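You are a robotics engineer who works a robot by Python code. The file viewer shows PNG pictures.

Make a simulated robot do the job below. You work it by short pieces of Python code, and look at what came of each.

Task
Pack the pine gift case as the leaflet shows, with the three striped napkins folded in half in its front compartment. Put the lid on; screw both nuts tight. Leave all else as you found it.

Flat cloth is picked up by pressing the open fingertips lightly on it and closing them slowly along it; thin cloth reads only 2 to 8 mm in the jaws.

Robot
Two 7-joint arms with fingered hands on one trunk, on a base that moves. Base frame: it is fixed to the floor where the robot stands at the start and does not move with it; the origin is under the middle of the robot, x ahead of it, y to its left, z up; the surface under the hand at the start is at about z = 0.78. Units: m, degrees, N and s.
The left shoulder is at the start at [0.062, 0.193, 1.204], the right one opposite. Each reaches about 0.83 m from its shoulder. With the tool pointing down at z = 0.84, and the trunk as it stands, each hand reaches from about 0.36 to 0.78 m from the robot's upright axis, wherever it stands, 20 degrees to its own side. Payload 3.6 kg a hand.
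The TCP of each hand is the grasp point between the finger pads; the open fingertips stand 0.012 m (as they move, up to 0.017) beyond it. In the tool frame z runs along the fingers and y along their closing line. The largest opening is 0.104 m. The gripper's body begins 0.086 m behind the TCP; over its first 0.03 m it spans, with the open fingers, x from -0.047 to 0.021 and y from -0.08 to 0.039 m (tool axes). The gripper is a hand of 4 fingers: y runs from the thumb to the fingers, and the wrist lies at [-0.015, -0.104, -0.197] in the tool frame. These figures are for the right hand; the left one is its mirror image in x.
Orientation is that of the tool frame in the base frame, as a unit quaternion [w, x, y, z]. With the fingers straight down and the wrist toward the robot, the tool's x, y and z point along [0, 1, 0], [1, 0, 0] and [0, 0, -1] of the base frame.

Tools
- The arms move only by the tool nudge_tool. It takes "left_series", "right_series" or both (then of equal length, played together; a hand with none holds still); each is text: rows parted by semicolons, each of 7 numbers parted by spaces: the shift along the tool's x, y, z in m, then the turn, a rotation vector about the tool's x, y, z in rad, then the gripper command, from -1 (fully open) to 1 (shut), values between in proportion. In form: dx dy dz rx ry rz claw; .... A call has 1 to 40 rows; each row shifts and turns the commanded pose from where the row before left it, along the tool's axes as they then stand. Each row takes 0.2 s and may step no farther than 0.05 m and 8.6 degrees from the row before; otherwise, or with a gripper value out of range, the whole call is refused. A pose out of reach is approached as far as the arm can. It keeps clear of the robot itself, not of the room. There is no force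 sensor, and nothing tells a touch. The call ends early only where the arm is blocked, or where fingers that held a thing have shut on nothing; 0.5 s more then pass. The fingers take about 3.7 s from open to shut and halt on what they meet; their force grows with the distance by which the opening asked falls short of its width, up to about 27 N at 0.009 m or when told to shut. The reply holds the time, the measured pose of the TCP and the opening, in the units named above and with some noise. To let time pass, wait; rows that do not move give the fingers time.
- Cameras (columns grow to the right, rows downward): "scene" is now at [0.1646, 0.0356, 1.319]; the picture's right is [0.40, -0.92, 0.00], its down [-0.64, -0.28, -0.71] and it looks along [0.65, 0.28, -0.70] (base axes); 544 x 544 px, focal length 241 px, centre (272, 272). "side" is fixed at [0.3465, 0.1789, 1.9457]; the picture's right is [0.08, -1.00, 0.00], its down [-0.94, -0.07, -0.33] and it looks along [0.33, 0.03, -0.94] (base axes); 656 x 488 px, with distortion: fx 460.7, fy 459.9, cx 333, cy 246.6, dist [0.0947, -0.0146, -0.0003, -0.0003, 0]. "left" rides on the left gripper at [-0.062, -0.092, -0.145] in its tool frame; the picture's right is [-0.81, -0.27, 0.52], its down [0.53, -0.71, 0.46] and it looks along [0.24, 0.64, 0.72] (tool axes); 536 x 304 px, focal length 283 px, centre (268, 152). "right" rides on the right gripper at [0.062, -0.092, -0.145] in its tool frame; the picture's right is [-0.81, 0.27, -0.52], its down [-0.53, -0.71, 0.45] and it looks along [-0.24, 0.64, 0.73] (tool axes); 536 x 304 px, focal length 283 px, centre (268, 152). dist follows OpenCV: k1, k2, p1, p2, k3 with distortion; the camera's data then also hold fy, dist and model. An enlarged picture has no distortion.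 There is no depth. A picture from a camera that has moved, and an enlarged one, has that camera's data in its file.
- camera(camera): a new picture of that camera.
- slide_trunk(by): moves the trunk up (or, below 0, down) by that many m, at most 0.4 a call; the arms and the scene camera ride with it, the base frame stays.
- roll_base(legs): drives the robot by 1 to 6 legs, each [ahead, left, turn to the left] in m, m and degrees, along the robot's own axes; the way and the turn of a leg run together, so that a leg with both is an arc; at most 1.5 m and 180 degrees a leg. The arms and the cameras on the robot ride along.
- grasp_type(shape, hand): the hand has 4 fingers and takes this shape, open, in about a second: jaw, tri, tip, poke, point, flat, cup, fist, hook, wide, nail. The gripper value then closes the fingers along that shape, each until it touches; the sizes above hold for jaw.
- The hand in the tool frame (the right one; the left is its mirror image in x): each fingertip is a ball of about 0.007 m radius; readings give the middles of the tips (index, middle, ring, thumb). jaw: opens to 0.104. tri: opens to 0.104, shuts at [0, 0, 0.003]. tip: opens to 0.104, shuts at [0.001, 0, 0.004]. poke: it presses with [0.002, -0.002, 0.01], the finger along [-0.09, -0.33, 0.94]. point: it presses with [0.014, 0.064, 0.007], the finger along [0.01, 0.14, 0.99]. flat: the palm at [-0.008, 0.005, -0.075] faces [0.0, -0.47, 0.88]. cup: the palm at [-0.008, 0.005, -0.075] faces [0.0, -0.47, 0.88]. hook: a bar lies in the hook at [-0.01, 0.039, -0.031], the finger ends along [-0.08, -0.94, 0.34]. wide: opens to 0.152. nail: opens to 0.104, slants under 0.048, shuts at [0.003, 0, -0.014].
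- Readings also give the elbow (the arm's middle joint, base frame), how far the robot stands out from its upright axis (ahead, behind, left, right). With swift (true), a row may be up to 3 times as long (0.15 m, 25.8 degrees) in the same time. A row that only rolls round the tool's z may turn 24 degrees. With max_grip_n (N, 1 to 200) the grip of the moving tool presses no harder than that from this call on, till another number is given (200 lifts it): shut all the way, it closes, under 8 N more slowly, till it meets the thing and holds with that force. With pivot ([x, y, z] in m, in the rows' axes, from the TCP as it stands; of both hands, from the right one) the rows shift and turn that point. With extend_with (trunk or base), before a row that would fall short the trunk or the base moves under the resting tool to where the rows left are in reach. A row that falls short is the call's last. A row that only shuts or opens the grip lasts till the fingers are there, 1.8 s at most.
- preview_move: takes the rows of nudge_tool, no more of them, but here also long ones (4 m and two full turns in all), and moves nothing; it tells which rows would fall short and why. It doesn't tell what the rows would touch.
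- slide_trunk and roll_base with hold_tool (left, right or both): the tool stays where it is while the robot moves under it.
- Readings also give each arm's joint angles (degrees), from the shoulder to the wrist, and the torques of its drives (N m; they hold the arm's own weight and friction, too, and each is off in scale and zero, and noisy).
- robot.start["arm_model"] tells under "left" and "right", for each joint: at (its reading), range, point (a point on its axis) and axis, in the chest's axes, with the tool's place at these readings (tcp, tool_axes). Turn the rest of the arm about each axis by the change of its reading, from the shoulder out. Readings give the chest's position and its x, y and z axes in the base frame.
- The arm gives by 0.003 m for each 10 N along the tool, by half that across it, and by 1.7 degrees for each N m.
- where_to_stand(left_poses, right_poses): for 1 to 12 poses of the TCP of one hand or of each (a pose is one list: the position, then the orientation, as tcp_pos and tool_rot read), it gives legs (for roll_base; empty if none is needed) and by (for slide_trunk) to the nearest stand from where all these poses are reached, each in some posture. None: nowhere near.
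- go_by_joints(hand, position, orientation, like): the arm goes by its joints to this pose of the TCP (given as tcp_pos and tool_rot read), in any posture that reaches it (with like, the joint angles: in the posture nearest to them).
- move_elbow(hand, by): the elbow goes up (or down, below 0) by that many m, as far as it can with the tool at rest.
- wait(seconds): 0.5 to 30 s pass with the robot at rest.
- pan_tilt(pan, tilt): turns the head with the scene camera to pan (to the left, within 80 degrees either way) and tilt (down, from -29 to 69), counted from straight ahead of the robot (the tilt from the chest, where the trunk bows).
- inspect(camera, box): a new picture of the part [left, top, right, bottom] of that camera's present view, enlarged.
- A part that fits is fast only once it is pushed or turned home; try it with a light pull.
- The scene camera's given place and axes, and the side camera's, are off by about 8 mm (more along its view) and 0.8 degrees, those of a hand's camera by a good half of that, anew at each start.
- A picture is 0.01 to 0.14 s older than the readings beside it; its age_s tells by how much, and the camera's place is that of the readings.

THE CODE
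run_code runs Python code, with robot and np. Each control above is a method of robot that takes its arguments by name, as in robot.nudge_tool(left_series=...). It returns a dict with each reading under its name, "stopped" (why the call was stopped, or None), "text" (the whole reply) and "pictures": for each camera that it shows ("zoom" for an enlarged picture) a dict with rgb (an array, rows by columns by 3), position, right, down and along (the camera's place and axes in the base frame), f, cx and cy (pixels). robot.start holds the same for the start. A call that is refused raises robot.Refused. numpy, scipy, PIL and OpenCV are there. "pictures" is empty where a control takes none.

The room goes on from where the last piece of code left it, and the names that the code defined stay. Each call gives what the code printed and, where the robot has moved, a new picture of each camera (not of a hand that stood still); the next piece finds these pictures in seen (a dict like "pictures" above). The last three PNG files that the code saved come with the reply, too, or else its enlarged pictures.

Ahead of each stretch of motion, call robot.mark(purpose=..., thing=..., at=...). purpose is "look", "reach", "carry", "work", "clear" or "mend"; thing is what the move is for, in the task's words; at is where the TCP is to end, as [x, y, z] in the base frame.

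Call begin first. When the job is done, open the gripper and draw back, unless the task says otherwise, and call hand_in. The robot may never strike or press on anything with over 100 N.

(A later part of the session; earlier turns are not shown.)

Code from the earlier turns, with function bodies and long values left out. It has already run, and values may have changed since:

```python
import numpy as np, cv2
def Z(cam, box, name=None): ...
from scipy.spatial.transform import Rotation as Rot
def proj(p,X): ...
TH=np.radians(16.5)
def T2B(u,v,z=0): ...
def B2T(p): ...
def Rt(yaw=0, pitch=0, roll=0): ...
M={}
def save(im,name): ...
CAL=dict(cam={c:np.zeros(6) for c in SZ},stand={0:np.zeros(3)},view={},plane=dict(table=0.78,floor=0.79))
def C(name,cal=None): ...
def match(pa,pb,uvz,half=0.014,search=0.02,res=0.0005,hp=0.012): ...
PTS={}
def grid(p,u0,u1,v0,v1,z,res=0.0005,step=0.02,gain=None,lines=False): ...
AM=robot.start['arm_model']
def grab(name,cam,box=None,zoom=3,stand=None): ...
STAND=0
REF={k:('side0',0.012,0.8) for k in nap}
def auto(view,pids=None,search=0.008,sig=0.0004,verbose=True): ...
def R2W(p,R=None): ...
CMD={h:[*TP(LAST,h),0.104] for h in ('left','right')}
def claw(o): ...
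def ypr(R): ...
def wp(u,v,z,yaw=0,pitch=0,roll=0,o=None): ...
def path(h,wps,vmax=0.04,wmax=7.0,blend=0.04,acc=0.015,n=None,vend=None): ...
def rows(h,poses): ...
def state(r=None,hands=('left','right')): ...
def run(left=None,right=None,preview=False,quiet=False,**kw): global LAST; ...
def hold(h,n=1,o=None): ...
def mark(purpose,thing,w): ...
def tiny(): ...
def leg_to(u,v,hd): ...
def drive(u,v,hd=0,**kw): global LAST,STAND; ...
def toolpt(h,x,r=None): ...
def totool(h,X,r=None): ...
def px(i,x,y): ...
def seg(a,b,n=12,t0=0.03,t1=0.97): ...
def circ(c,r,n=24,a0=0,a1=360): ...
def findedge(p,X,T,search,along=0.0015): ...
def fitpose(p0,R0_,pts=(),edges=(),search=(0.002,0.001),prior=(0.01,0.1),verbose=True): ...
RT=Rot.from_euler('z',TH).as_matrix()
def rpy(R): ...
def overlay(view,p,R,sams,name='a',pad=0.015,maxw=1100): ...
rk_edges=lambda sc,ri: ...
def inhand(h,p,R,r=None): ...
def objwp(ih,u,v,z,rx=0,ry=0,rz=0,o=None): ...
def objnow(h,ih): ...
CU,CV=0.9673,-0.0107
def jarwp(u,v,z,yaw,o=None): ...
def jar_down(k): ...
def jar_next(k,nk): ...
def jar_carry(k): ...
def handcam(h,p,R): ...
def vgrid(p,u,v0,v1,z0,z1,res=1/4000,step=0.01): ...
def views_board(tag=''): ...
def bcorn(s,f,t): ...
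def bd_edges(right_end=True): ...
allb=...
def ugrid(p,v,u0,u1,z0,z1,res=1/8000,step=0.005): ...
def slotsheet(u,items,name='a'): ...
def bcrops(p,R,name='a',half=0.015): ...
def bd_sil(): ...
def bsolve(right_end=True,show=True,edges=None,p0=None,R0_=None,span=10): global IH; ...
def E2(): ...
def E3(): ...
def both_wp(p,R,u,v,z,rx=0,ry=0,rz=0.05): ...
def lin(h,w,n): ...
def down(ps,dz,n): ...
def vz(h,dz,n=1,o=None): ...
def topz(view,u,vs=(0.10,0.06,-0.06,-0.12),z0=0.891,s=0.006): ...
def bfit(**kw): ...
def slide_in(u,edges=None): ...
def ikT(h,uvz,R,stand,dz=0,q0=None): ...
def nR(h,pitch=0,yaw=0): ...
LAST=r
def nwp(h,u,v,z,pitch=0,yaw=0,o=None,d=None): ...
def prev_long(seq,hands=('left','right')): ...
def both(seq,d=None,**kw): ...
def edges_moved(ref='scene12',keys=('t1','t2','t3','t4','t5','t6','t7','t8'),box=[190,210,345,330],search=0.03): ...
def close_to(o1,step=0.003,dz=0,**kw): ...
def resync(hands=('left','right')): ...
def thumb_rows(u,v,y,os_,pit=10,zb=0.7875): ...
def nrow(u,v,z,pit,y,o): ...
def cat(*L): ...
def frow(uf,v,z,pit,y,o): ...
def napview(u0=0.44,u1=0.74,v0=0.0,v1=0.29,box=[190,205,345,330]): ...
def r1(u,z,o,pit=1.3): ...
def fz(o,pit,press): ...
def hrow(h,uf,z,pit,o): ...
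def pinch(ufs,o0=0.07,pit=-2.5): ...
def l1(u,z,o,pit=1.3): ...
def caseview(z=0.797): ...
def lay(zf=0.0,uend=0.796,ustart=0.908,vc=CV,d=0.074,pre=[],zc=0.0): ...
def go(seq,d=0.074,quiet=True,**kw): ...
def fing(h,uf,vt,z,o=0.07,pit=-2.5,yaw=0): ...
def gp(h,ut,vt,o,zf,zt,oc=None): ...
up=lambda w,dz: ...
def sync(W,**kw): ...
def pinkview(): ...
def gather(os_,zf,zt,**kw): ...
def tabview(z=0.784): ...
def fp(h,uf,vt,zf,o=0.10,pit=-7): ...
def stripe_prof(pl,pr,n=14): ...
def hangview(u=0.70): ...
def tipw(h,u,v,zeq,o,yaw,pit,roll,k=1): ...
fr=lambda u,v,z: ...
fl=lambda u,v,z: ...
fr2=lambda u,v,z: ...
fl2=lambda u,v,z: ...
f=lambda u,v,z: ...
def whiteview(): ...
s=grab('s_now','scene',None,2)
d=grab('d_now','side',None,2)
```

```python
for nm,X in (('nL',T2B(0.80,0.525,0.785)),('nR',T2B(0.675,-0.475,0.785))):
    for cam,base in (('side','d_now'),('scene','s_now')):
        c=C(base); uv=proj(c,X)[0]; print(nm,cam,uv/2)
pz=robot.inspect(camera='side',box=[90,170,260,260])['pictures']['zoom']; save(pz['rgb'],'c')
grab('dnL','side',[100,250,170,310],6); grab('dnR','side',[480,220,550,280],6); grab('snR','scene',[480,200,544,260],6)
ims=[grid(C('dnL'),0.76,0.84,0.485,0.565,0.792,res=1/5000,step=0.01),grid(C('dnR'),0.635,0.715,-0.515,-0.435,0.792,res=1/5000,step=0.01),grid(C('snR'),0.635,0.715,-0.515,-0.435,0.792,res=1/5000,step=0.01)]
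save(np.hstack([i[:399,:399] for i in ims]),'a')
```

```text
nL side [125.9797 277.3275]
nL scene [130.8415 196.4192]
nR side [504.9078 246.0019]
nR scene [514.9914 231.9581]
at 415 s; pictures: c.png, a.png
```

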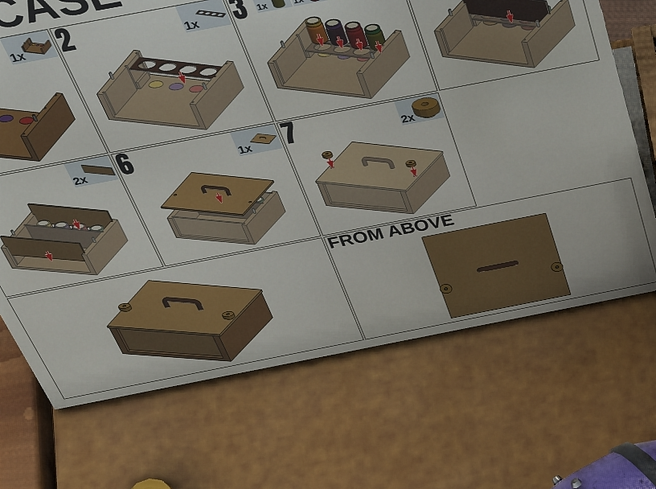

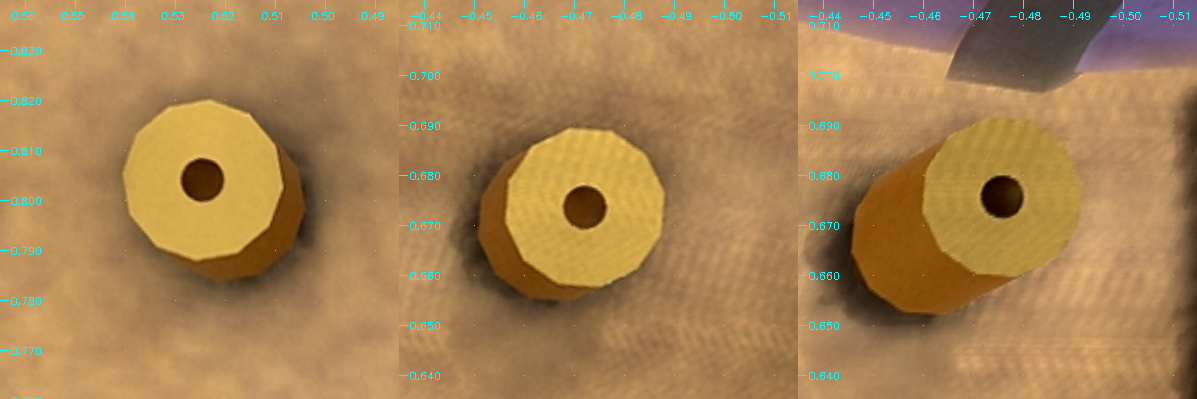

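```python
for h in ('left','right'): print(h,AM[h]['lo'],AM[h]['hi'])
def chk(h,uvz,yaw,st,pitch=0,roll=0,dz=0,q0=None):
    q0=q0 if q0 is not None else ([90,20,-75,90,40,-75,60])
    q,err,m,el=ikT(h,uvz,Rt(yaw,pitch,roll),st,dz,q0); return q,err,m,el
for st in [(0.33,-0.11,0),(0.33,-0.05,0),(0.33,0.0,0),(0.35,-0.1,0),(0.33,-0.1,-10),(0.30,-0.12,0)]:
    print('stand',st)
    for nm,h,uvz,yaws in [('board','right',(0.891,-0.21,0.877),[87]),('boardup','right',(0.891,-0.21,1.035),[87]),('slot','right',(0.7535,CV,0.995),[5]),('slotd','right',(0.7535,CV,0.88),[5]),('lid','right',(0.8987,-0.4557,0.82),[90]),('lidon','right',(0.8835,-0.011,0.935),[0]),('nutR','right',(0.674,-0.472,0.79),[0,30,60]),('nutL','left',(0.804,0.524,0.79),[0,30,60])]:
        print('  ',nm,[(y,np.round(e,4),round(float(m),1)) for y in yaws for q,e,m,el in [chk(h,uvz,y,st)]])
```

```text
left [ -66.  -23. -147.    2. -164. -115. -172.] [170. 147. 147. 144. 164. 115. 172.]
right [ -66.  -23. -147.    2. -164. -115. -172.] [170. 147. 147. 144. 164. 115. 172.]
stand (0.33, -0.11, 0)
   board [(87, np.float64(0.0), 46.5)]
   boardup [(87, np.float64(0.0), 35.4)]
   slot [(5, np.float64(0.0), 28.2)]
   slotd [(5, np.float64(0.0), 24.3)]
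   lid [(90, np.float64(0.0109), 18.9)]
   lidon [(0, np.float64(0.0), 28.6)]
   nutR [(0, np.float64(0.0), 20.3), (30, np.float64(0.0), 30.0), (60, np.float64(0.0), 36.1)]
   nutL [(0, np.float64(0.0), 31.6), (30, np.float64(0.0), 55.5), (60, np.float64(0.0), 60.4)]
stand (0.33, -0.05, 0)
   board [(87, np.float64(0.0), 43.2)]
   boardup [(87, np.float64(0.0), 32.5)]
   slot [(5, np.float64(0.0), 19.6)]
   slotd [(5, np.float64(0.0), 24.4)]
   lid [(90, np.float64(0.0435), 24.3)]
   lidon [(0, np.float64(0.0), 32.5)]
   nutR [(0, np.float64(0.0), 28.8), (30, np.float64(0.0), 33.7), (60, np.float64(0.0), 23.7)]
   nutL [(0, np.float64(0.0), 53.6), (30, np.float64(0.0), 69.2), (60, np.float64(0.0), 61.0)]
stand (0.33, 0.0, 0)
   board [(87, np.float64(0.0), 40.0)]
   boardup [(87, np.float64(0.0), 29.6)]
   slot [(5, np.float64(0.0), 13.1)]
   slotd [(5, np.float64(0.0), 18.7)]
   lid [(90, np.float64(0.0705), 23.7)]
   lidon [(0, np.float64(0.0), 33.4)]
   nutR [(0, np.float64(0.0), 37.5), (30, np.float64(0.0), 16.6), (60, np.float64(0.0), 18.7)]
   nutL [(0, np.float64(0.0), 68.3), (30, np.float64(0.0), 58.5), (60, np.float64(0.0), 53.7)]
stand (0.35, -0.1, 0)
   board [(87, np.float64(0.0), 48.0)]
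   boardup [(87, np.float64(0.0), 36.2)]
   slot [(5, np.float64(0.0), 24.1)]
   slotd [(5, np.float64(0.0), 22.8)]
   lid [(90, np.float64(0.0), 23.1)]
   lidon [(0, np.float64(0.0), 30.8)]
   nutR [(0, np.float64(0.0), 19.3), (30, np.float64(0.0), 29.1), (60, np.float64(0.0), 30.8)]
   nutL [(0, np.float64(0.0), 45.2), (30, np.float64(0.0), 63.8), (60, np.float64(0.0), 68.3)]
stand (0.33, -0.1, -10)
   board [(87, np.float64(0.0), 39.7)]
   boardup [(87, np.float64(0.0), 32.9)]
   slot [(5, np.float64(0.0), 21.9)]
   slotd [(5, np.float64(0.0), 23.1)]
   lid [(90, np.float64(0.0415), 17.2)]
   lidon [(0, np.float64(0.0), 16.9)]
   nutR [(0, np.float64(0.0), 25.1), (30, np.float64(0.0), 35.1), (60, np.float64(0.0), 47.4)]
   nutL [(0, np.float64(0.0), 42.2), (30, np.float64(0.0), 60.1), (60, np.float64(0.0), 62.5)]
stand (0.3, -0.12, 0)
   board [(87, np.float64(0.0), 44.0)]
   boardup [(87, np.float64(0.0), 33.7)]
   slot [(5, np.float64(0.0), 29.3)]
   slotd [(5, np.float64(0.0), 26.7)]
   lid [(90, np.float64(0.033), 18.0)]
   lidon [(0, np.float64(0.0), 24.8)]
   nutR [(0, np.float64(0.0), 23.0), (30, np.float64(0.0), 32.6), (60, np.float64(0.0), 42.5)]
   nutL [(0, np.float64(0.0252), 20.9), (30, np.float64(0.0), 41.7), (60, np.float64(0.0), 47.4)]
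at 415 s; pictures: none, as the robot has not moved
```

```python
def yawrange(h,uvz,st,pitch=0,mm=8):
    out=[]
    q0=None
    q,e,m,el=chk(h,uvz,0,st,pitch); qs=q
    for sgn in (1,-1):
        q=qs; last=None
        for y in range(0,181,10):
            q,e,m,el=chk(h,uvz,sgn*y,st,pitch,q0=q)
            if e>1e-3 or m<mm: break
            last=sgn*y
        out.append(last)
    return out
for st in [(0.33,-0.10,0),(0.34,-0.10,0),(0.33,-0.10,8),(0.33,-0.06,8),(0.33,-0.13,5),(0.33,-0.03,0)]:
    print('stand',st,'lid',[(p,round(float(e),4),round(float(m)),round(float(q[3]))) for p in (0,-10,-20) for q,e,m,el in [chk('right',(0.8987,-0.4557,0.82),90,st,p)]],'nutL',[(y,round(float(e),4),round(float(m)),round(float(q[3]))) for y in (20,45) for q,e,m,el in [chk('left',(0.804,0.524,0.79),y,st)]],
      'R',yawrange('right',(0.8433,-0.166,0.905),st),'L',yawrange('left',(0.8426,0.144,0.905),st))
print('from B nutL',[(y,round(float(e),4),round(float(m)),np.round(q)) for y in (-20,0,20,45) for q,e,m,el in [chk('left',(0.804,0.524,0.79),y,(0.179,0.138,-0.5))]])
```

```text
stand (0.33, -0.1, 0) lid [(0, 0.0179, 23, 25), (-10, 0.0, 26, 28), (-20, 0.0, 37, 43)] nutL [(20, 0.0, 54, 56), (45, 0.0, 63, 65)] R [170, -90] L [110, -160]
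stand (0.34, -0.1, 0) lid [(0, 0.0045, 6, 8), (-10, 0.0, 34, 37), (-20, 0.0, 38, 49)] nutL [(20, 0.0, 57, 59), (45, 0.0, 65, 67)] R [180, -90] L [100, -170]
stand (0.33, -0.1, 8) lid [(0, 0.0, 24, 26), (-10, 0.0, 35, 45), (-20, 0.0, 40, 55)] nutL [(20, 0.0, 49, 51), (45, 0.0, 57, 59)] R [180, -80] L [120, -140]
stand (0.33, -0.06, 8) lid [(0, 0.0178, 3, 5), (-10, 0.0, 27, 29), (-20, 0.0, 38, 46)] nutL [(20, 0.0, 62, 64), (45, 0.0, 68, 70)] R [180, -80] L [110, -150]
stand (0.33, -0.13, 5) lid [(0, 0.0, 30, 34), (-10, 0.0, 37, 48), (-20, 0.0, 40, 56)] nutL [(20, 0.0, 37, 39), (45, 0.0, 49, 51)] R [180, -90] L [120, -140]
stand (0.33, -0.03, 0) lid [(0, 0.0539, 24, 26), (-10, 0.0281, 21, 23), (-20, 0.0046, 13, 15)] nutL [(20, 0.0, 67, 77), (45, 0.0, 62, 82)] R [180, -100] L [100, -180]
from B nutL [(-20, 0.0, 47, array([ 79.,  47., -63.,  49.,  93., -40., -33.])), (0, 0.0, 59, array([ 80.,  51., -71.,  61.,  66., -35.,  15.])), (20, 0.0, 64, array([ 78.,  49., -69.,  66.,  43., -46.,  51.])), (45, 0.0, 52, array([ 79.,  44., -68.,  64.,  31., -63.,  77.]))]
at 415 s; pictures: none, as the robot has not moved
```

```python
A2=(0.33,-0.11,5)
def basenow():
    x,y,h=LAST['robot x, y, heading']; pw=R2W(np.array([x,y,0.]),np.eye(3))[0]; b=B2T(pw); return (b[0],b[1],h+np.degrees(CAL['stand'][STAND][2])-np.degrees(TH))
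print(basenow())
def pre(st,u,v,z,yaw=0,pitch=0,roll=0,o=None):
    b=basenow(); a=np.radians(b[2]-st[2]); d=np.array([u-st[0],v-st[1]]); d=np.array([[np.cos(a),-np.sin(a)],[np.sin(a),np.cos(a)]])@d
    print('pre',np.round([b[0]+d[0],b[1]+d[1],yaw+np.degrees(a)],3))
    return wp(b[0]+d[0],b[1]+d[1],z,yaw+np.degrees(a),pitch,roll,o)
for pose in [(0.70,0.33,1.0,-45,0,0),(0.72,0.31,1.0,-55,0,0),(0.72,0.31,0.98,-55,10,0)]:
    print(pose,chk('left',pose[:3],pose[3],A2,pose[4],pose[5]))
    hc=handcam('left',T2B(*pose[:3]),Rt(*pose[3:]))
    print(B2T(hc['position']),np.round(proj(hc,[T2B(0.7535,0.14,0.89),T2B(0.7535,-0.16,0.89),T2B(0.7535,0.14,0.99),T2B(0.8426,0.144,0.917),T2B(0.8433,-0.166,0.917)])))
wl=pre(A2,0.72,0.31,1.0,-55,5,0,0.05); wr=pre(A2,0.891,-0.208,0.96,87.35,0,0,0.018)
cl,cr=CMD['left'],CMD['right']
W=dict(left=[(cl[0]+[0,0,0.04],cl[1],None),wp(0.72,0.10,0.93,-12,0,-3),wl],right=[(cr[0]+[0,0,0.04],cr[1],None),wp(0.745,-0.07,0.91,25,0,2,0.018),wr])
P_=sync(W,vmax=0.045,wmax=7.5)
run(**P_,preview=True)
```

```text
(np.float64(0.1789522306865362), np.float64(0.13855519136051808), np.float64(-0.49882688570535194))
(0.7, 0.33, 1.0, -45, 0, 0) (array([ 90.6608,  95.7744, -69.0216, 103.1747, 119.3338, -60.2537, -50.5636]), np.float64(2.4164563657860404e-16), np.float64(40.82527272864279), array([0.3482, 0.3993, 1.215 ]))
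[0.5909 0.3513 1.1444] [[340.  78.]
 [400. -80.]
 [305.  11.]
 [271.  70.]
 [341. -79.]]
(0.72, 0.31, 1.0, -55, 0, 0) (array([ 86.8163,  88.7646, -62.4565,  98.9792, 119.406 , -66.7595, -56.3946]), np.float64(5.221357038876535e-16), np.float64(44.59402901023144), array([0.3829, 0.4005, 1.2002]))
[0.6162 0.3499 1.1444] [[325.  97.]
 [356. -53.]
 [287.  35.]
 [254.  97.]
 [300. -47.]]
(0.72, 0.31, 0.98, -55, 10, 0) (array([ 85.7278,  91.4706, -70.0464,  96.0969, 134.5022, -58.5339, -71.8749]), np.float64(3.3508960188834325e-16), np.float64(29.497840755139208), array([0.3696, 0.4006, 1.2029]))
[0.6027 0.3693 1.1062] [[334. 109.]
 [370. -21.]
 [291.  41.]
 [263. 110.]
 [317. -14.]]
pre [  0.607   0.519 -60.499]
pre [ 0.728 -0.013 81.851]
15 rows; every row is in reach
left fingertips at the last pose, as now bent (base frame): [[0.46, 0.637, 0.999], [0.472, 0.65, 0.999], [0.484, 0.661, 1.003], [0.404, 0.7, 0.993]]
right fingertips at the last pose, as now bent (base frame): [[0.688, 0.234, 0.957], [0.705, 0.236, 0.957], [0.722, 0.24, 0.961], [0.707, 0.151, 0.958]]
at 415 s; pictures: scene, side
```

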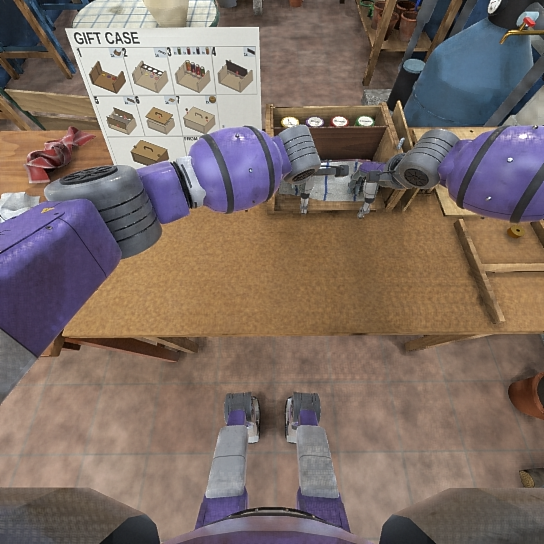

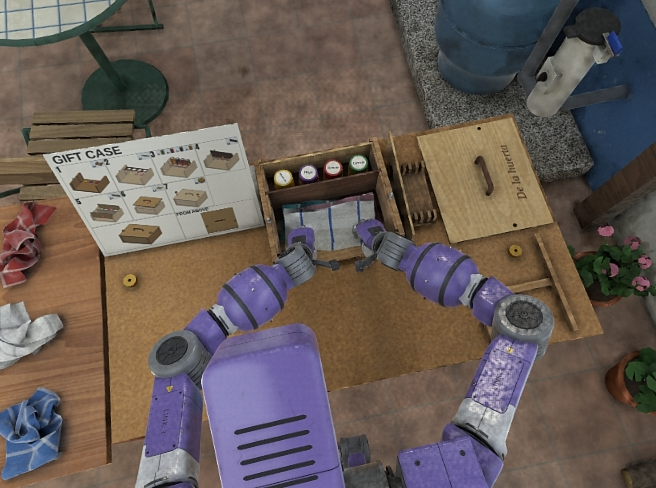

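```python
for pose in [(0.72,0.29,0.97,-40,15,-15),(0.72,0.29,0.97,-30,15,-20),(0.70,0.29,0.96,-45,20,-10)]:
    print(pose,chk('left',pose[:3],pose[3],A2,pose[4],pose[5]))
    hc=handcam('left',T2B(*pose[:3]),Rt(*pose[3:]))
    print(B2T(hc['position']),np.round(proj(hc,[T2B(0.7535,0.14,0.89),T2B(0.7535,-0.16,0.89),T2B(0.7535,0.14,0.99),T2B(0.8426,0.144,0.917),T2B(0.8433,-0.166,0.917),T2B(*pose[:3])])).tolist())
```

```text
(0.72, 0.29, 0.97, -40, 15, -15) (array([ 81.0685,  91.1281, -71.3618,  94.6356, 145.5305, -53.8778, -64.5776]), np.float64(4.30880217873044e-16), np.float64(18.469453944014305), array([0.3708, 0.4006, 1.1995]))
[0.6064 0.3558 1.0964] [[348.0, 143.0], [428.0, 28.0], [327.0, 62.0], [278.0, 120.0], [374.0, 18.0], [267.0, 204.0]]
(0.72, 0.29, 0.97, -30, 15, -20) (array([ 92.4581,  93.4107, -84.5961,  97.1803, 147.5639, -48.0982, -58.2507]), np.float64(4.1853466219540633e-16), np.float64(16.4361082690545), array([0.3584, 0.4002, 1.2023]))
[0.6032 0.3471 1.0978] [[364.0, 153.0], [473.0, 44.0], [355.0, 68.0], [298.0, 118.0], [416.0, 27.0], [267.0, 204.0]]
(0.7, 0.29, 0.96, -45, 20, -10) (array([102.8773,  94.9916, -97.1584,  97.3369, 152.151 , -52.3087, -79.1183]), np.float64(2.3166777172603257e-16), np.float64(11.848999187518842), array([0.3487, 0.3995, 1.1998]))
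[0.5762 0.3628 1.0723] [[330.0, 140.0], [403.0, 30.0], [296.0, 62.0], [263.0, 126.0], [352.0, 28.0], [267.0, 204.0]]
at 415 s; pictures: none, as the robot has not moved
```

```python
wl=pre(A2,0.72,0.29,0.975,-38,12,-13,0.05); wr=pre(A2,0.891,-0.208,0.96,87.35,0,0,0.018)
cl,cr=CMD['left'],CMD['right']
W=dict(left=[(cl[0]+[0,0,0.05],cl[1],None),wp(0.72,0.10,0.95,-12,2,-6),wl],right=[(cr[0]+[0,0,0.05],cr[1],None),wp(0.745,-0.07,0.91,25,0,2,0.018),wr])
P_=sync(W,vmax=0.045,wmax=7.5,acc=0.012)
r=robot.preview_move(**{h+'_series':rows(h,p) for h,p in P_.items()}); print(r['text'][:200])
if 'every row is in reach' in r['text']:
    mark('clear','striped napkins',wr)
    run(**P_)
```

```text
pre [  0.605   0.499 -43.499]
pre [ 0.728 -0.013 81.851]
every row is in reach
left fingertips at the last pose, as now bent (base frame): [[0.472, 0.626, 0.98], [0.48, 0.641, 0.977], [0.489, 0.656, 0.977], [0.401, 0.669, 0.962]]
right fingertips at the las
NOTE ["left joints allow a turn about the tool's z of: [140.0, -190.0]", "right joints allow a turn about the tool's z of: [210.0, -120.0]"]
left uvz [0.606  0.4996 0.9748] ypr [-43.4  12.2 -13.3] open 0.0495 err_uvz_mm [ 0.5  0.2 -0.2] rot 0.34 q [ 82.  93. -71. 100. 139. -50. -57.] elb [0.26 0.65 1.21]
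right uvz [ 0.7266 -0.0125  0.9615] ypr [81.6 -0.   0. ] open 0.0195 err_uvz_mm [-1.4  0.3  1.5] rot 0.21 q [107.  47. -86.  82. 114. -64. -54.] elb [ 0.47 -0.26  1.17]
t 418.5 stopped None base [0.1319, 0.1834, 16.0] chest [0.1761, 0.2004, 1.2132]
at 418 s; pictures: scene, right, left, side
```

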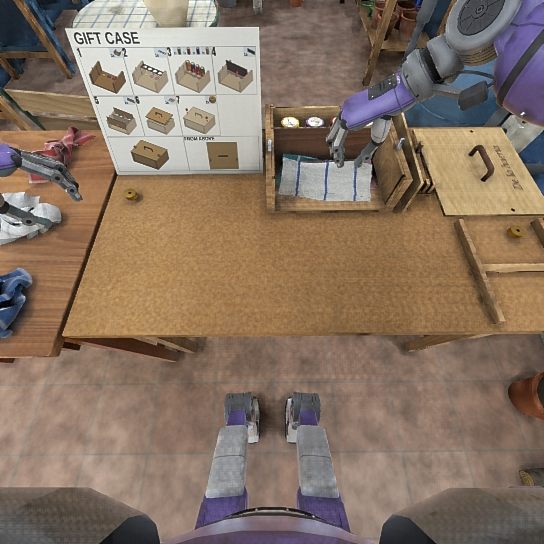

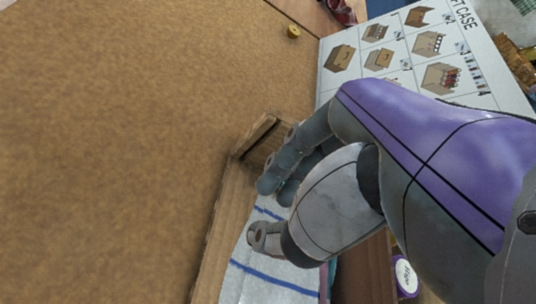

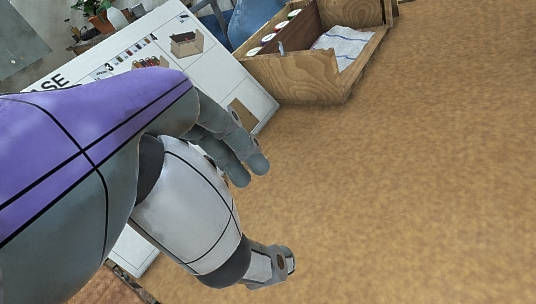

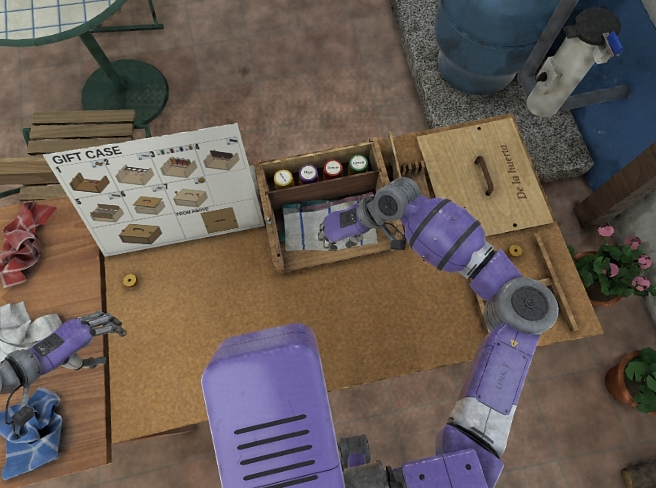

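```python
grab('sB9','scene',[100,90,450,230],4); grab('rB9','right',[180,20,360,200],6); grab('dB9','side',[245,115,470,285],5)
print(list(PTS.keys())); print(list(REF.keys()))
save(Z('scene',[255,95,425,225])['rgb'],'a')
ims=[grid(C(v),0.725,0.785,0.11,0.17,0.8915,res=1/6000,step=0.01)[:359,:359] for v in ('sB9','rB9','dB9')]
save(np.hstack(ims),'b')
```

```text
['p1', 'p2', 'p3', 'p4', 'p5', 'p6', 'p7', 'p8', 't1', 't2', 't3', 't4', 't5', 't6', 't7', 't8', 'w1', 'w2', 'w4', 'w5', 'w6', 'w7', 's1', 's2', 's3', 's4', 'studL', 'studR', 'lidh', 'wLb', 'wRb', 'wLf', 'wRf', 'higo', 'ciru', 'ledgeR', 'ledgeL', 'tom', 'mem', 'h1', 'h2', 'h3', 'h4', 'w3', 'p9', 'p10', 'lidh2', 'lt1', 'lt2', 'lt3']
['p1', 'p2', 'p3', 'p4', 'p5', 'p6', 'p7', 'p8', 't1', 't2', 't3', 't4', 't5', 't6', 't7', 't8', 'w1', 'w2', 'w3', 'w4', 'w5', 'w6', 'w7', 's1', 's2', 's3', 's4', 'lidh', 'p9', 'p10', 'lidh2', 'lt1', 'lt2', 'lt3']
at 418 s; pictures: a.png, b.png
```

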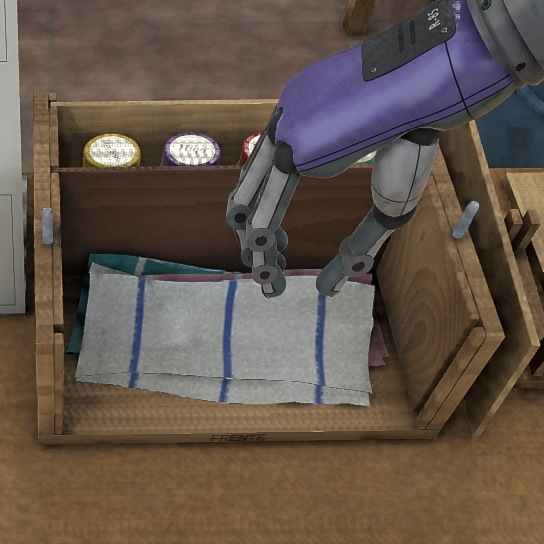

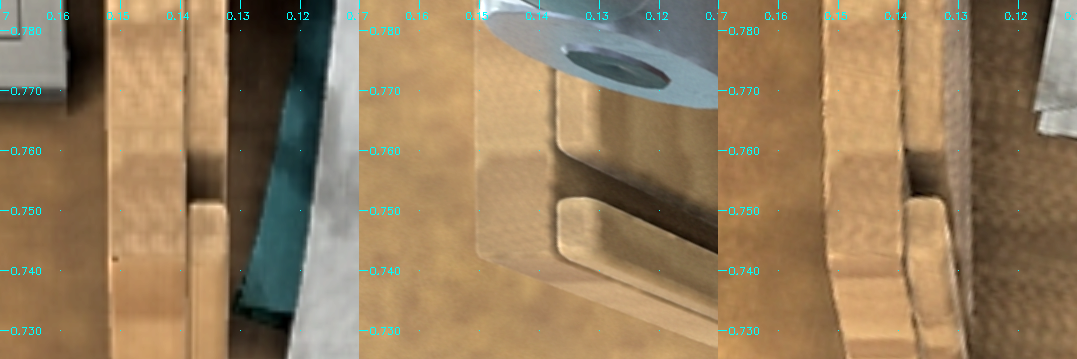

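```python
print([(k,M[k]['cam'],M[k]['stand']) for k in M])
for v in ('dB9','sB9'): auto(v)
print({k:np.round(B2T(PTS[k]),4) for k in ('wLb','wRb','wLf','wRf','studL','studR','w1','w2','w3','w4','w5','w6','w7')})
```

```text
[('side0', 'side', 0), ('scene0', 'scene', 0), ('left0', 'left', 0), ('right0', 'right', 0), ('side1', 'side', 0), ('side2', 'side', 0), ('right0b', 'right', 0), ('scene1', 'scene', 0), ('right1', 'right', 0), ('scene2', 'scene', 0), ('side3', 'side', 0), ('right2', 'right', 0), ('right3', 'right', 0), ('scene3', 'scene', 1), ('right4', 'right', 1), ('left1', 'left', 1), ('side4', 'side', 1), ('scene4', 'scene', 1), ('right5', 'right', 1), ('scene5', 'scene', 1), ('right6', 'right', 1), ('side5', 'side', 1), ('scene6', 'scene', 1), ('right7', 'right', 1), ('left2', 'left', 1), ('left3', 'left', 1), ('scene7', 'scene', 1), ('lj', 'left', 1), ('sj', 'scene', 1), ('scene8', 'scene', 1), ('left4', 'left', 1), ('scene9', 'scene', 1), ('right8', 'right', 1), ('sb', 'scene', 1), ('rb', 'right', 1), ('lb', 'left', 1), ('db', 'side', 1), ('right9', 'right', 1), ('scene10', 'scene', 1), ('scene11', 'scene', 1), ('scene12', 'scene', 2), ('left5', 'left', 2), ('right10', 'right', 2), ('sn', 'scene', 2), ('ln', 'left', 2), ('rn', 'right', 2), ('rz', 'right', 2), ('lz', 'left', 2), ('dn', 'side', 2), ('dw', 'side', 2), ('sw', 'scene', 2), ('dl', 'side', 2), ('s_now', 'scene', 2), ('d_now', 'side', 2), ('dnL', 'side', 2), ('dnR', 'side', 2), ('snR', 'scene', 2), ('sB9', 'scene', 2), ('rB9', 'right', 2), ('dB9', 'side', 2)]
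dB9 
sB9 
{'wLb': array([1.0248, 0.1544, 0.8909]), 'wRb': array([ 1.0255, -0.1751,  0.891 ]), 'wLf': array([0.7396, 0.1536, 0.8911]), 'wRf': array([ 0.7414, -0.1756,  0.891 ]), 'studL': array([0.8426, 0.144 , 0.9173]), 'studR': array([ 0.8433, -0.166 ,  0.9171]), 'w1': array([0.704 , 0.5544, 0.7805]), 'w2': array([0.705 , 0.5066, 0.7805]), 'w3': array([0.7128, 0.4276, 0.7805]), 'w4': array([0.7057, 0.3471, 0.7811]), 'w5': array([0.7061, 0.3049, 0.7806]), 'w6': array([0.4521, 0.5537, 0.7805]), 'w7': array([0.4602, 0.5063, 0.7803])}
at 418 s; pictures: none, as the robot has not moved
```

```python
rowsI=[]
for box in [(0.725,0.865,0.11,0.19),(0.91,1.05,0.11,0.19)]:
    rowsI.append(np.hstack([grid(C(v),*box,0.8915,res=1/3500,step=0.01)[:489,:279] for v in ('db','dB9','sB9')]))
save(np.vstack(rowsI),'a')
for nm,uvz in [('wLf',(0.745,0.147,0.8915)),('wLb',(1.018,0.147,0.8915)),('wRb',(1.018,-0.168,0.8915)),('studL',(0.8426,0.144,0.9173)),('higo',B2T(PTS['higo']))]:
    for a,b in (('db','dB9'),('db','d_now'),('scene12','sB9')):
        try:
            m=match(C(a),C(b),np.array(uvz),half=0.012,search=0.006); print(nm,a,b,np.round((m[0]-np.array(uvz))*1000,1),round(m[1],2))
        except Exception as e: print(nm,a,b,'-')
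```

```text
wLf db dB9 -
wLf db d_now -
wLf scene12 sB9 -
wLb db dB9 [-0.2 -0.2  0. ] 0.52
wLb db d_now [ 0.1 -0.4  0. ] 0.52
wLb scene12 sB9 -
wRb db dB9 -
wRb db d_now -
wRb scene12 sB9 -
studL db dB9 -
studL db d_now -
studL scene12 sB9 -
higo db dB9 -
higo db d_now -
higo scene12 sB9 -
at 418 s; pictures: a.png
```

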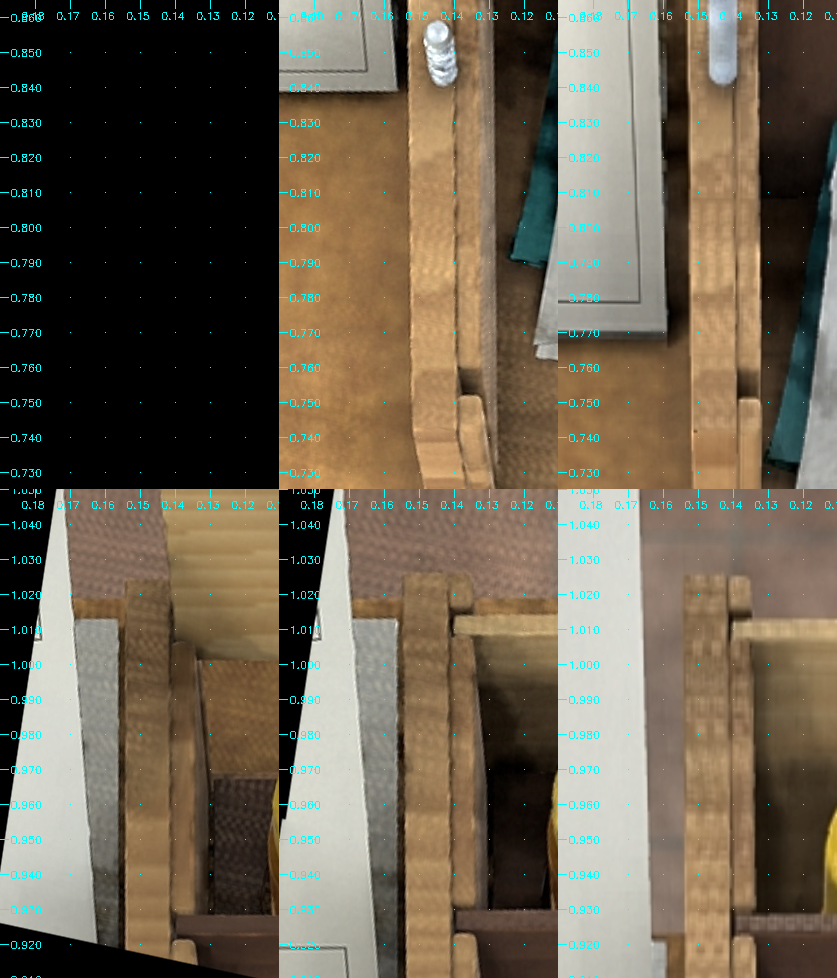

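```python
robot.mark(purpose='reach',thing='front wall of the gift case',at=[float(x) for x in T2B(0.891,-0.208,0.96)])
r=drive(*A2)
print(r['text'][-600:])
```

```text
leg [0.14122467575919667, -0.25439273702081355, 5.498826885705353]
left uvz [0.7208 0.2912 0.9748] ypr [-37.8  12.1 -13.3] open 0.0495 err_uvz_mm [0. 0. 0.] rot 0.0 q [ 82.  93. -71. 100. 139. -50. -57.] elb [0.36 0.4  1.21]
right uvz [ 0.8916 -0.2069  0.9609] ypr [87.1  0.   0.1] open 0.0195 err_uvz_mm [0. 0. 0.] rot 0.0 q [107.  47. -86.  82. 114. -63. -54.] elb [ 0.66 -0.48  1.17]
t 421.6 stopped None base [0.3516, -0.0086, 21.7] chest [0.3913, 0.0094, 1.2132]
[ 0.3347 -0.1081  0.    ]
 0.0195
right_shape: jaw
right_fingertips: [[0.007, 0.0156, 0.0042], [-0.0111, 0.0176, 0.0043], [-0.028, 0.0162, -0.0003], [-0.0001, -0.0169, 0.004]]
right_joint angles: [106.6, 46.8, -85.6, 82.4, 113.8, -63.4, -54.1]
right_joint torques: [14.71, 0.39, 6.67, 0.89, 0.58, 0.25, 0.04]
right_elbow: [0.772, -0.269, 1.173]
trunk travel left (down, up): [-0.436, 0.1]
robot x, y, heading: [0.3516, -0.0086, 21.7]
stands out: [0.6, 0.26, 0.6, 0.47]
chest position: [0.3913, 0.0094, 1.2132]
chest axes: [[0.8423, 0.3366, -0.421], [-0.371, 0.9286, 0.0002], [0.391, 0.156, 0.9071]]
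head pan, tilt: [0.0, 66.0]
at 422 s; pictures: scene, right, left, side
```

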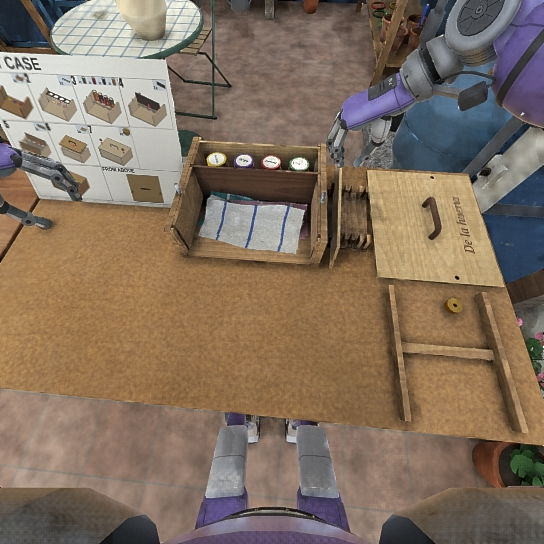

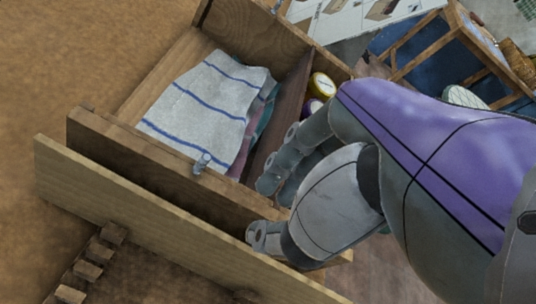

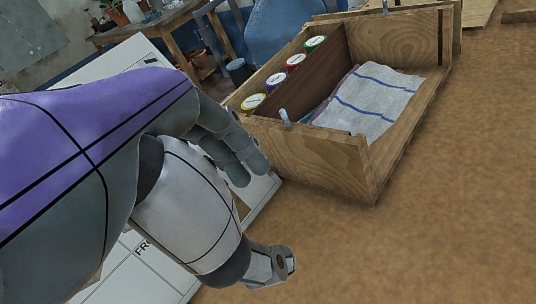

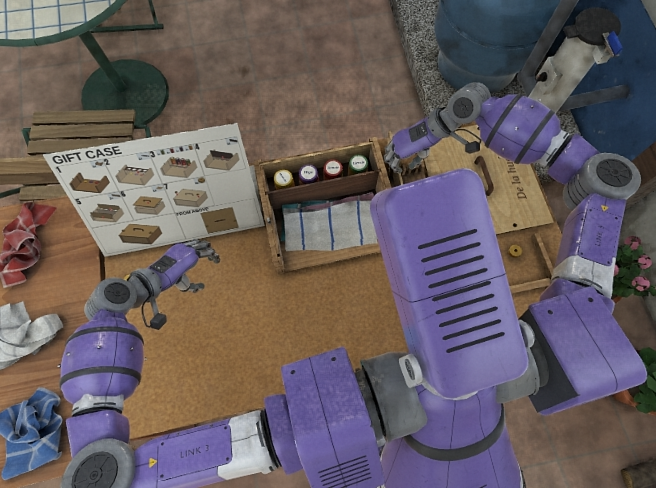

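```python
grab('sC','scene',[0,50,544,440],3); grab('rC','right',None,3); grab('lC','left',[180,0,536,304],4); grab('dC','side',[60,115,400,310],4)
for v in ('sC','rC','lC','dC'): auto(v)
print({k:(REF[k],np.round(B2T(PTS[k]),3).tolist()) for k in REF if k in PTS})
```

```text
sC lidh:-0.4,0.0(0.97) lidh2:-0.3,0.4(0.96) lt1:-0.4,0.2(0.98) lt2:-0.3,0.2(0.97) lt3:-0.3,0.1(0.97)
rC 
lC lidh:1.6,-2.2(0.95)
dC 
{'p1': (('side0', 0.012, 0.8), [0.706, -0.008, 0.781]), 'p2': (('side0', 0.012, 0.8), [0.707, -0.055, 0.781]), 'p3': (('side0', 0.012, 0.8), [0.713, -0.135, 0.78]), 'p4': (('side0', 0.012, 0.8), [0.705, -0.215, 0.78]), 'p5': (('side0', 0.012, 0.8), [0.706, -0.256, 0.78]), 'p6': (('side0', 0.012, 0.8), [0.456, -0.005, 0.78]), 'p7': (('side0', 0.012, 0.8), [0.462, -0.053, 0.78]), 'p8': (('side0', 0.012, 0.8), [0.461, -0.132, 0.78]), 't1': (('side0', 0.012, 0.8), [0.71, 0.268, 0.78]), 't2': (('side0', 0.012, 0.8), [0.71, 0.222, 0.781]), 't3': (('side0', 0.012, 0.8), [0.713, 0.142, 0.78]), 't4': (('side0', 0.012, 0.8), [0.702, 0.061, 0.78]), 't5': (('side0', 0.012, 0.8), [0.702, 0.019, 0.78]), 't6': (('side0', 0.012, 0.8), [0.45, 0.031, 0.78]), 't7': (('side0', 0.012, 0.8), [0.457, 0.072, 0.78]), 't8': (('side0', 0.012, 0.8), [0.46, 0.151, 0.78]), 'w1': (('side0', 0.012, 0.8), [0.704, 0.554, 0.781]), 'w2': (('side0', 0.012, 0.8), [0.705, 0.507, 0.78]), 'w3': (('side0', 0.012, 0.8), [0.713, 0.428, 0.78]), 'w4': (('side0', 0.012, 0.8), [0.706, 0.347, 0.781]), 'w5': (('side0', 0.012, 0.8), [0.706, 0.305, 0.781]), 'w6': (('side0', 0.012, 0.8), [0.452, 0.554, 0.78]), 'w7': (('side0', 0.012, 0.8), [0.46, 0.506, 0.78]), 's1': (('side0', 0.026, 0.9), [0.968, 0.091, 0.792]), 's2': (('side0', 0.026, 0.9), [0.968, 0.023, 0.792]), 's3': (('side0', 0.026, 0.9), [0.968, -0.044, 0.792]),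 's4': (('side0', 0.026, 0.9), [0.969, -0.112, 0.792]), 'lidh': (('side0', 0.01, 0.8), [1.054, -0.496, 0.787]), 'p9': (('side3', 0.012, 0.8), [0.457, -0.254, 0.781]), 'p10': (('side3', 0.012, 0.8), [0.46, -0.212, 0.78]), 'lidh2': (('side0', 0.01, 0.8), [0.744, -0.496, 0.787]), 'lt1': (('side0', 0.02, 0.6), [0.828, -0.543, 0.788]), 'lt2': (('side0', 0.02, 0.6), [0.901, -0.543, 0.788]), 'lt3': (('side0', 0.02, 0.6), [0.963, -0.544, 0.788])}
at 422 s; pictures: 2642_zoom.png, 2643_zoom.png, 2644_zoom.png
```

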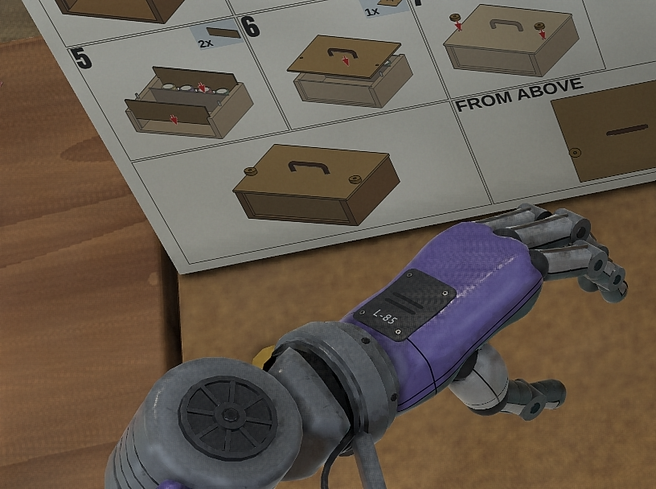

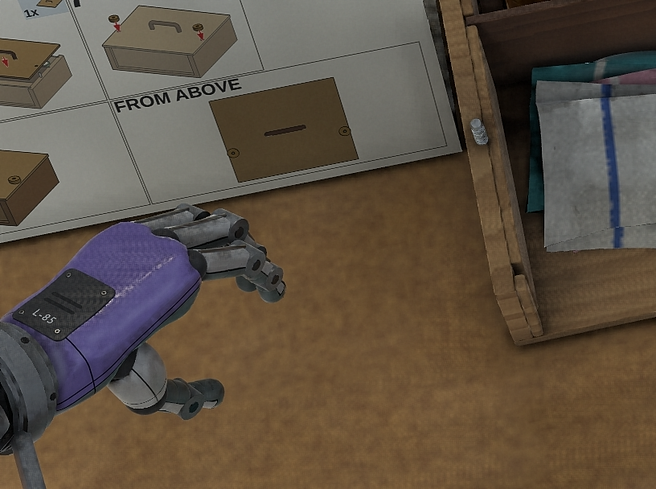

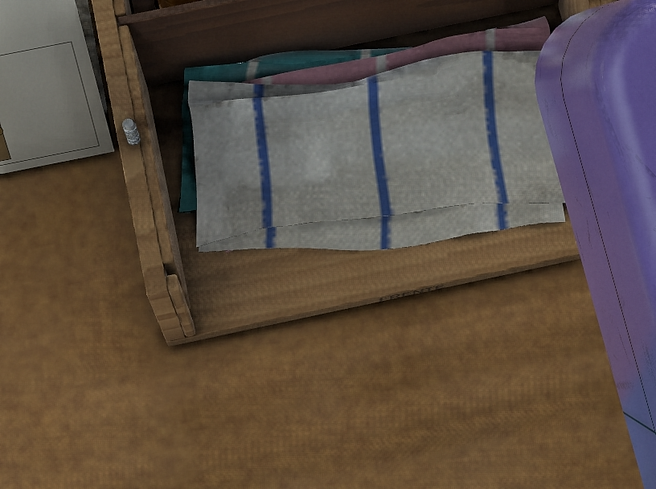

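```python
grab('sC6','scene',[160,130,380,275],6)
r1=np.hstack([grid(C(v),0.73,0.78,0.115,0.165,0.8915,res=1/6000,step=0.01)[:299,:299] for v in ('sC6','rC','lC','dC')])
r2=np.hstack([grid(C(v),0.73,0.78,-0.19,-0.14,0.8915,res=1/6000,step=0.01)[:299,:299] for v in ('sC6','rC','lC','sB9')])
save(np.vstack([r1,r2]),'a')
save(np.hstack([grid(C(v),0.72,1.06,-0.25,-0.15,0.8885,res=1/2800,step=0.02)[:950,:279] for v in ('sC6','rC','d_now','dB9')]),'b')
```

```text
at 422 s; pictures: a.png, b.png
```

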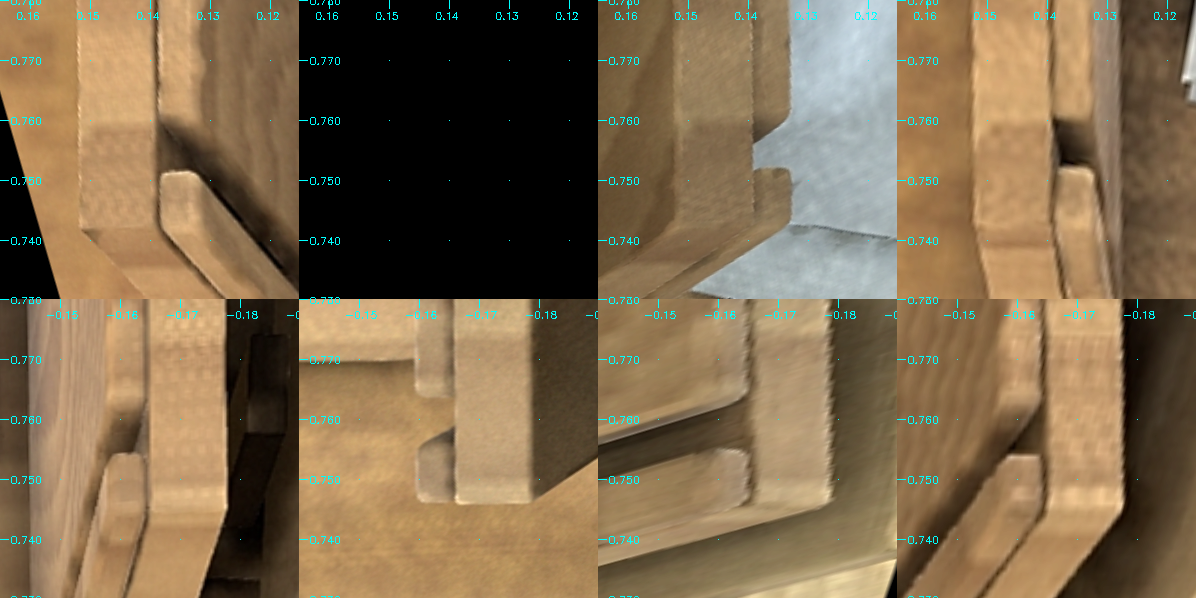

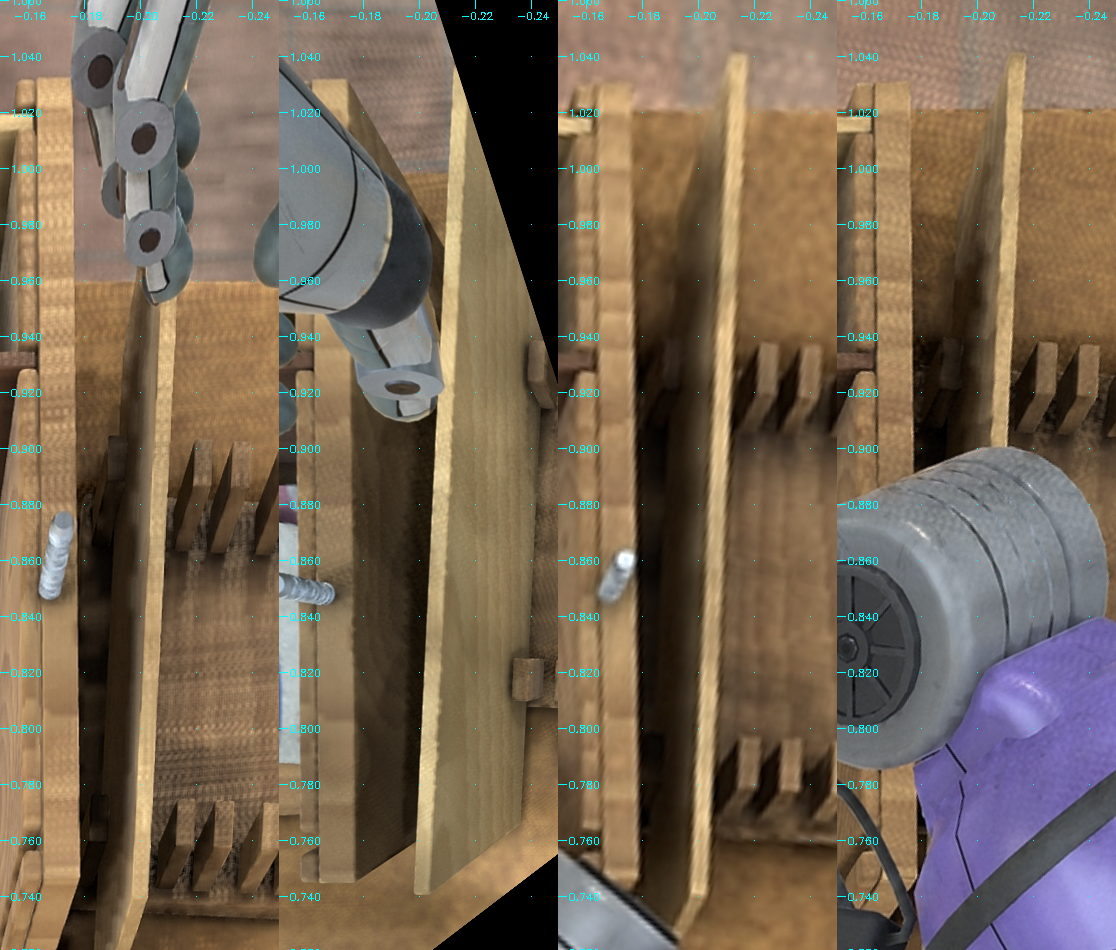

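```python
HW,HD=0.1648,0.1418
def case_edges():
    E=[]
    Lo=seg((-HD,HW,0),(HD,HW,0),24); Ro=seg((-HD,-HW,0),(HD,-HW,0),24)
    Lb_=seg((HD,HW,0),(HD,HW-0.012,0),4,0.2,0.8); Rb_=seg((HD,-HW,0),(HD,-HW+0.012,0),4,0.2,0.8)
    Lf_=seg((-HD,HW,0),(-HD,HW-0.012,0),4,0.2,0.8); Rf_=seg((-HD,-HW,0),(-HD,-HW+0.012,0),4,0.2,0.8)
    for v in ('sC6','dB9','sB9','dC'): E+=[(v,Lo),(v,Lb_),(v,Lf_)]
    for v in ('sC6','d_now'): E+=[(v,Ro),(v,Rb_),(v,Rf_)]
    E+=[('rC',seg((-HD,-HW,0),(0,-HW,0),14)),('rC',Rf_),('dB9',seg((0.03,-HW,0),(HD,-HW,0),10)),('dB9',Rb_)]
    return E
CP,CRm=fitpose(T2B(0.8852,-0.0117,0.8915),RT@Rot.from_euler('z',0.55,degrees=True).as_matrix(),[],case_edges(),search=(0.0015,0.001),prior=(0.01,[0.002,0.002,0.05]))
print(B2T(CP),rpy(CRm))
def cs(x,y,z=0): return B2T(CP+CRm@np.array([x,y,z]))
print(cs(-HD,HW),cs(-HD,-HW),cs(HD,HW),cs(HD,-HW))
# board in holder
Rb0=RT@Rot.from_euler('z',87.35,degrees=True).as_matrix()@Rot.from_euler('y',3,degrees=True).as_matrix()
top=lambda f,a=0.03,b=0.97,n=20: seg(bcorn(1,f,1),bcorn(-1,f,1),n,a,b)
E=[('sC6',top(-1,0.03,0.7)),('sC6',top(1,0.03,0.7)),('rC',top(1,0.03,0.9)),('rC',top(-1,0.03,0.9)),('d_now',top(-1)),('d_now',top(1)),('rC',seg(bcorn(1,-1,1),bcorn(1,-1,0),10,0.05,0.9)),('rC',seg(bcorn(1,-1,1),bcorn(1,1,1),3,0.3,0.7)),('d_now',seg(bcorn(-1,-1,1),bcorn(-1,1,1),3,0.3,0.7)),('sC6',seg(bcorn(1,1,1),bcorn(1,1,0),10)),('sC6',seg(bcorn(1,-1,1),bcorn(1,-1,0),10))]
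pb,Rb_=fitpose(T2B(0.8905,-0.2075,0.8885),Rb0,[],E,search=(0.002,0.001)); print(B2T(pb),rpy(Rb_))
overlay('rC',pb,Rb_,allb,'a',pad=0.02); overlay('sC6',pb,Rb_,allb,'b',pad=0.02)
```

```text
pts res mm []
sC6 n23 -0.06±0.35 | sC6 n4 -0.29±0.04 | sC6 n4 -0.03±0.07 | dB9 n18 0.43±0.38 | dB9 n4 0.33±0.15 | dB9 n2 0.15±0.61 | sB9 n23 0.41±0.23 | sB9 n1 -0.36±0.00 | sB9 n4 0.55±0.12 | dC n23 0.43±0.64 | dC n4 0.19±0.72 | dC n4 -1.05±0.76 | sC6 n24 -0.16±0.11 | sC6 n4 -0.04±0.05 | sC6 n4 0.06±0.29 | d_now n23 -0.56±0.23 | d_now n4 0.35±1.16 | d_now n2 2.36±0.77 | rC n14 -0.64±0.08 | rC n4 -0.34±0.03 | dB9 n10 -0.27±0.16 | dB9 n4 -0.25±0.24
[ 0.8855 -0.0117  0.8912] [ 0.12 -0.08  0.56]
[0.7421 0.1517 0.8914] [ 0.7454 -0.1778  0.8907] [1.0257 0.1545 0.8918] [ 1.0289 -0.1751  0.8911]
pts res mm []
sC6 n20 -0.24±0.10 | sC6 n20 0.35±0.19 | rC n20 0.41±0.22 | rC n20 -0.45±0.15 | d_now n20 -0.30±0.22 | d_now n20 0.34±0.14 | rC n10 -0.03±0.24 | rC n3 -0.02±0.02 | d_now n3 0.01±0.00 | sC6 n10 -0.31±0.12 | sC6 n10 0.17±0.11
[ 0.8909 -0.2075  0.8873] [-0.01  3.64 87.18]
at 422 s; pictures: a.png, b.png
```

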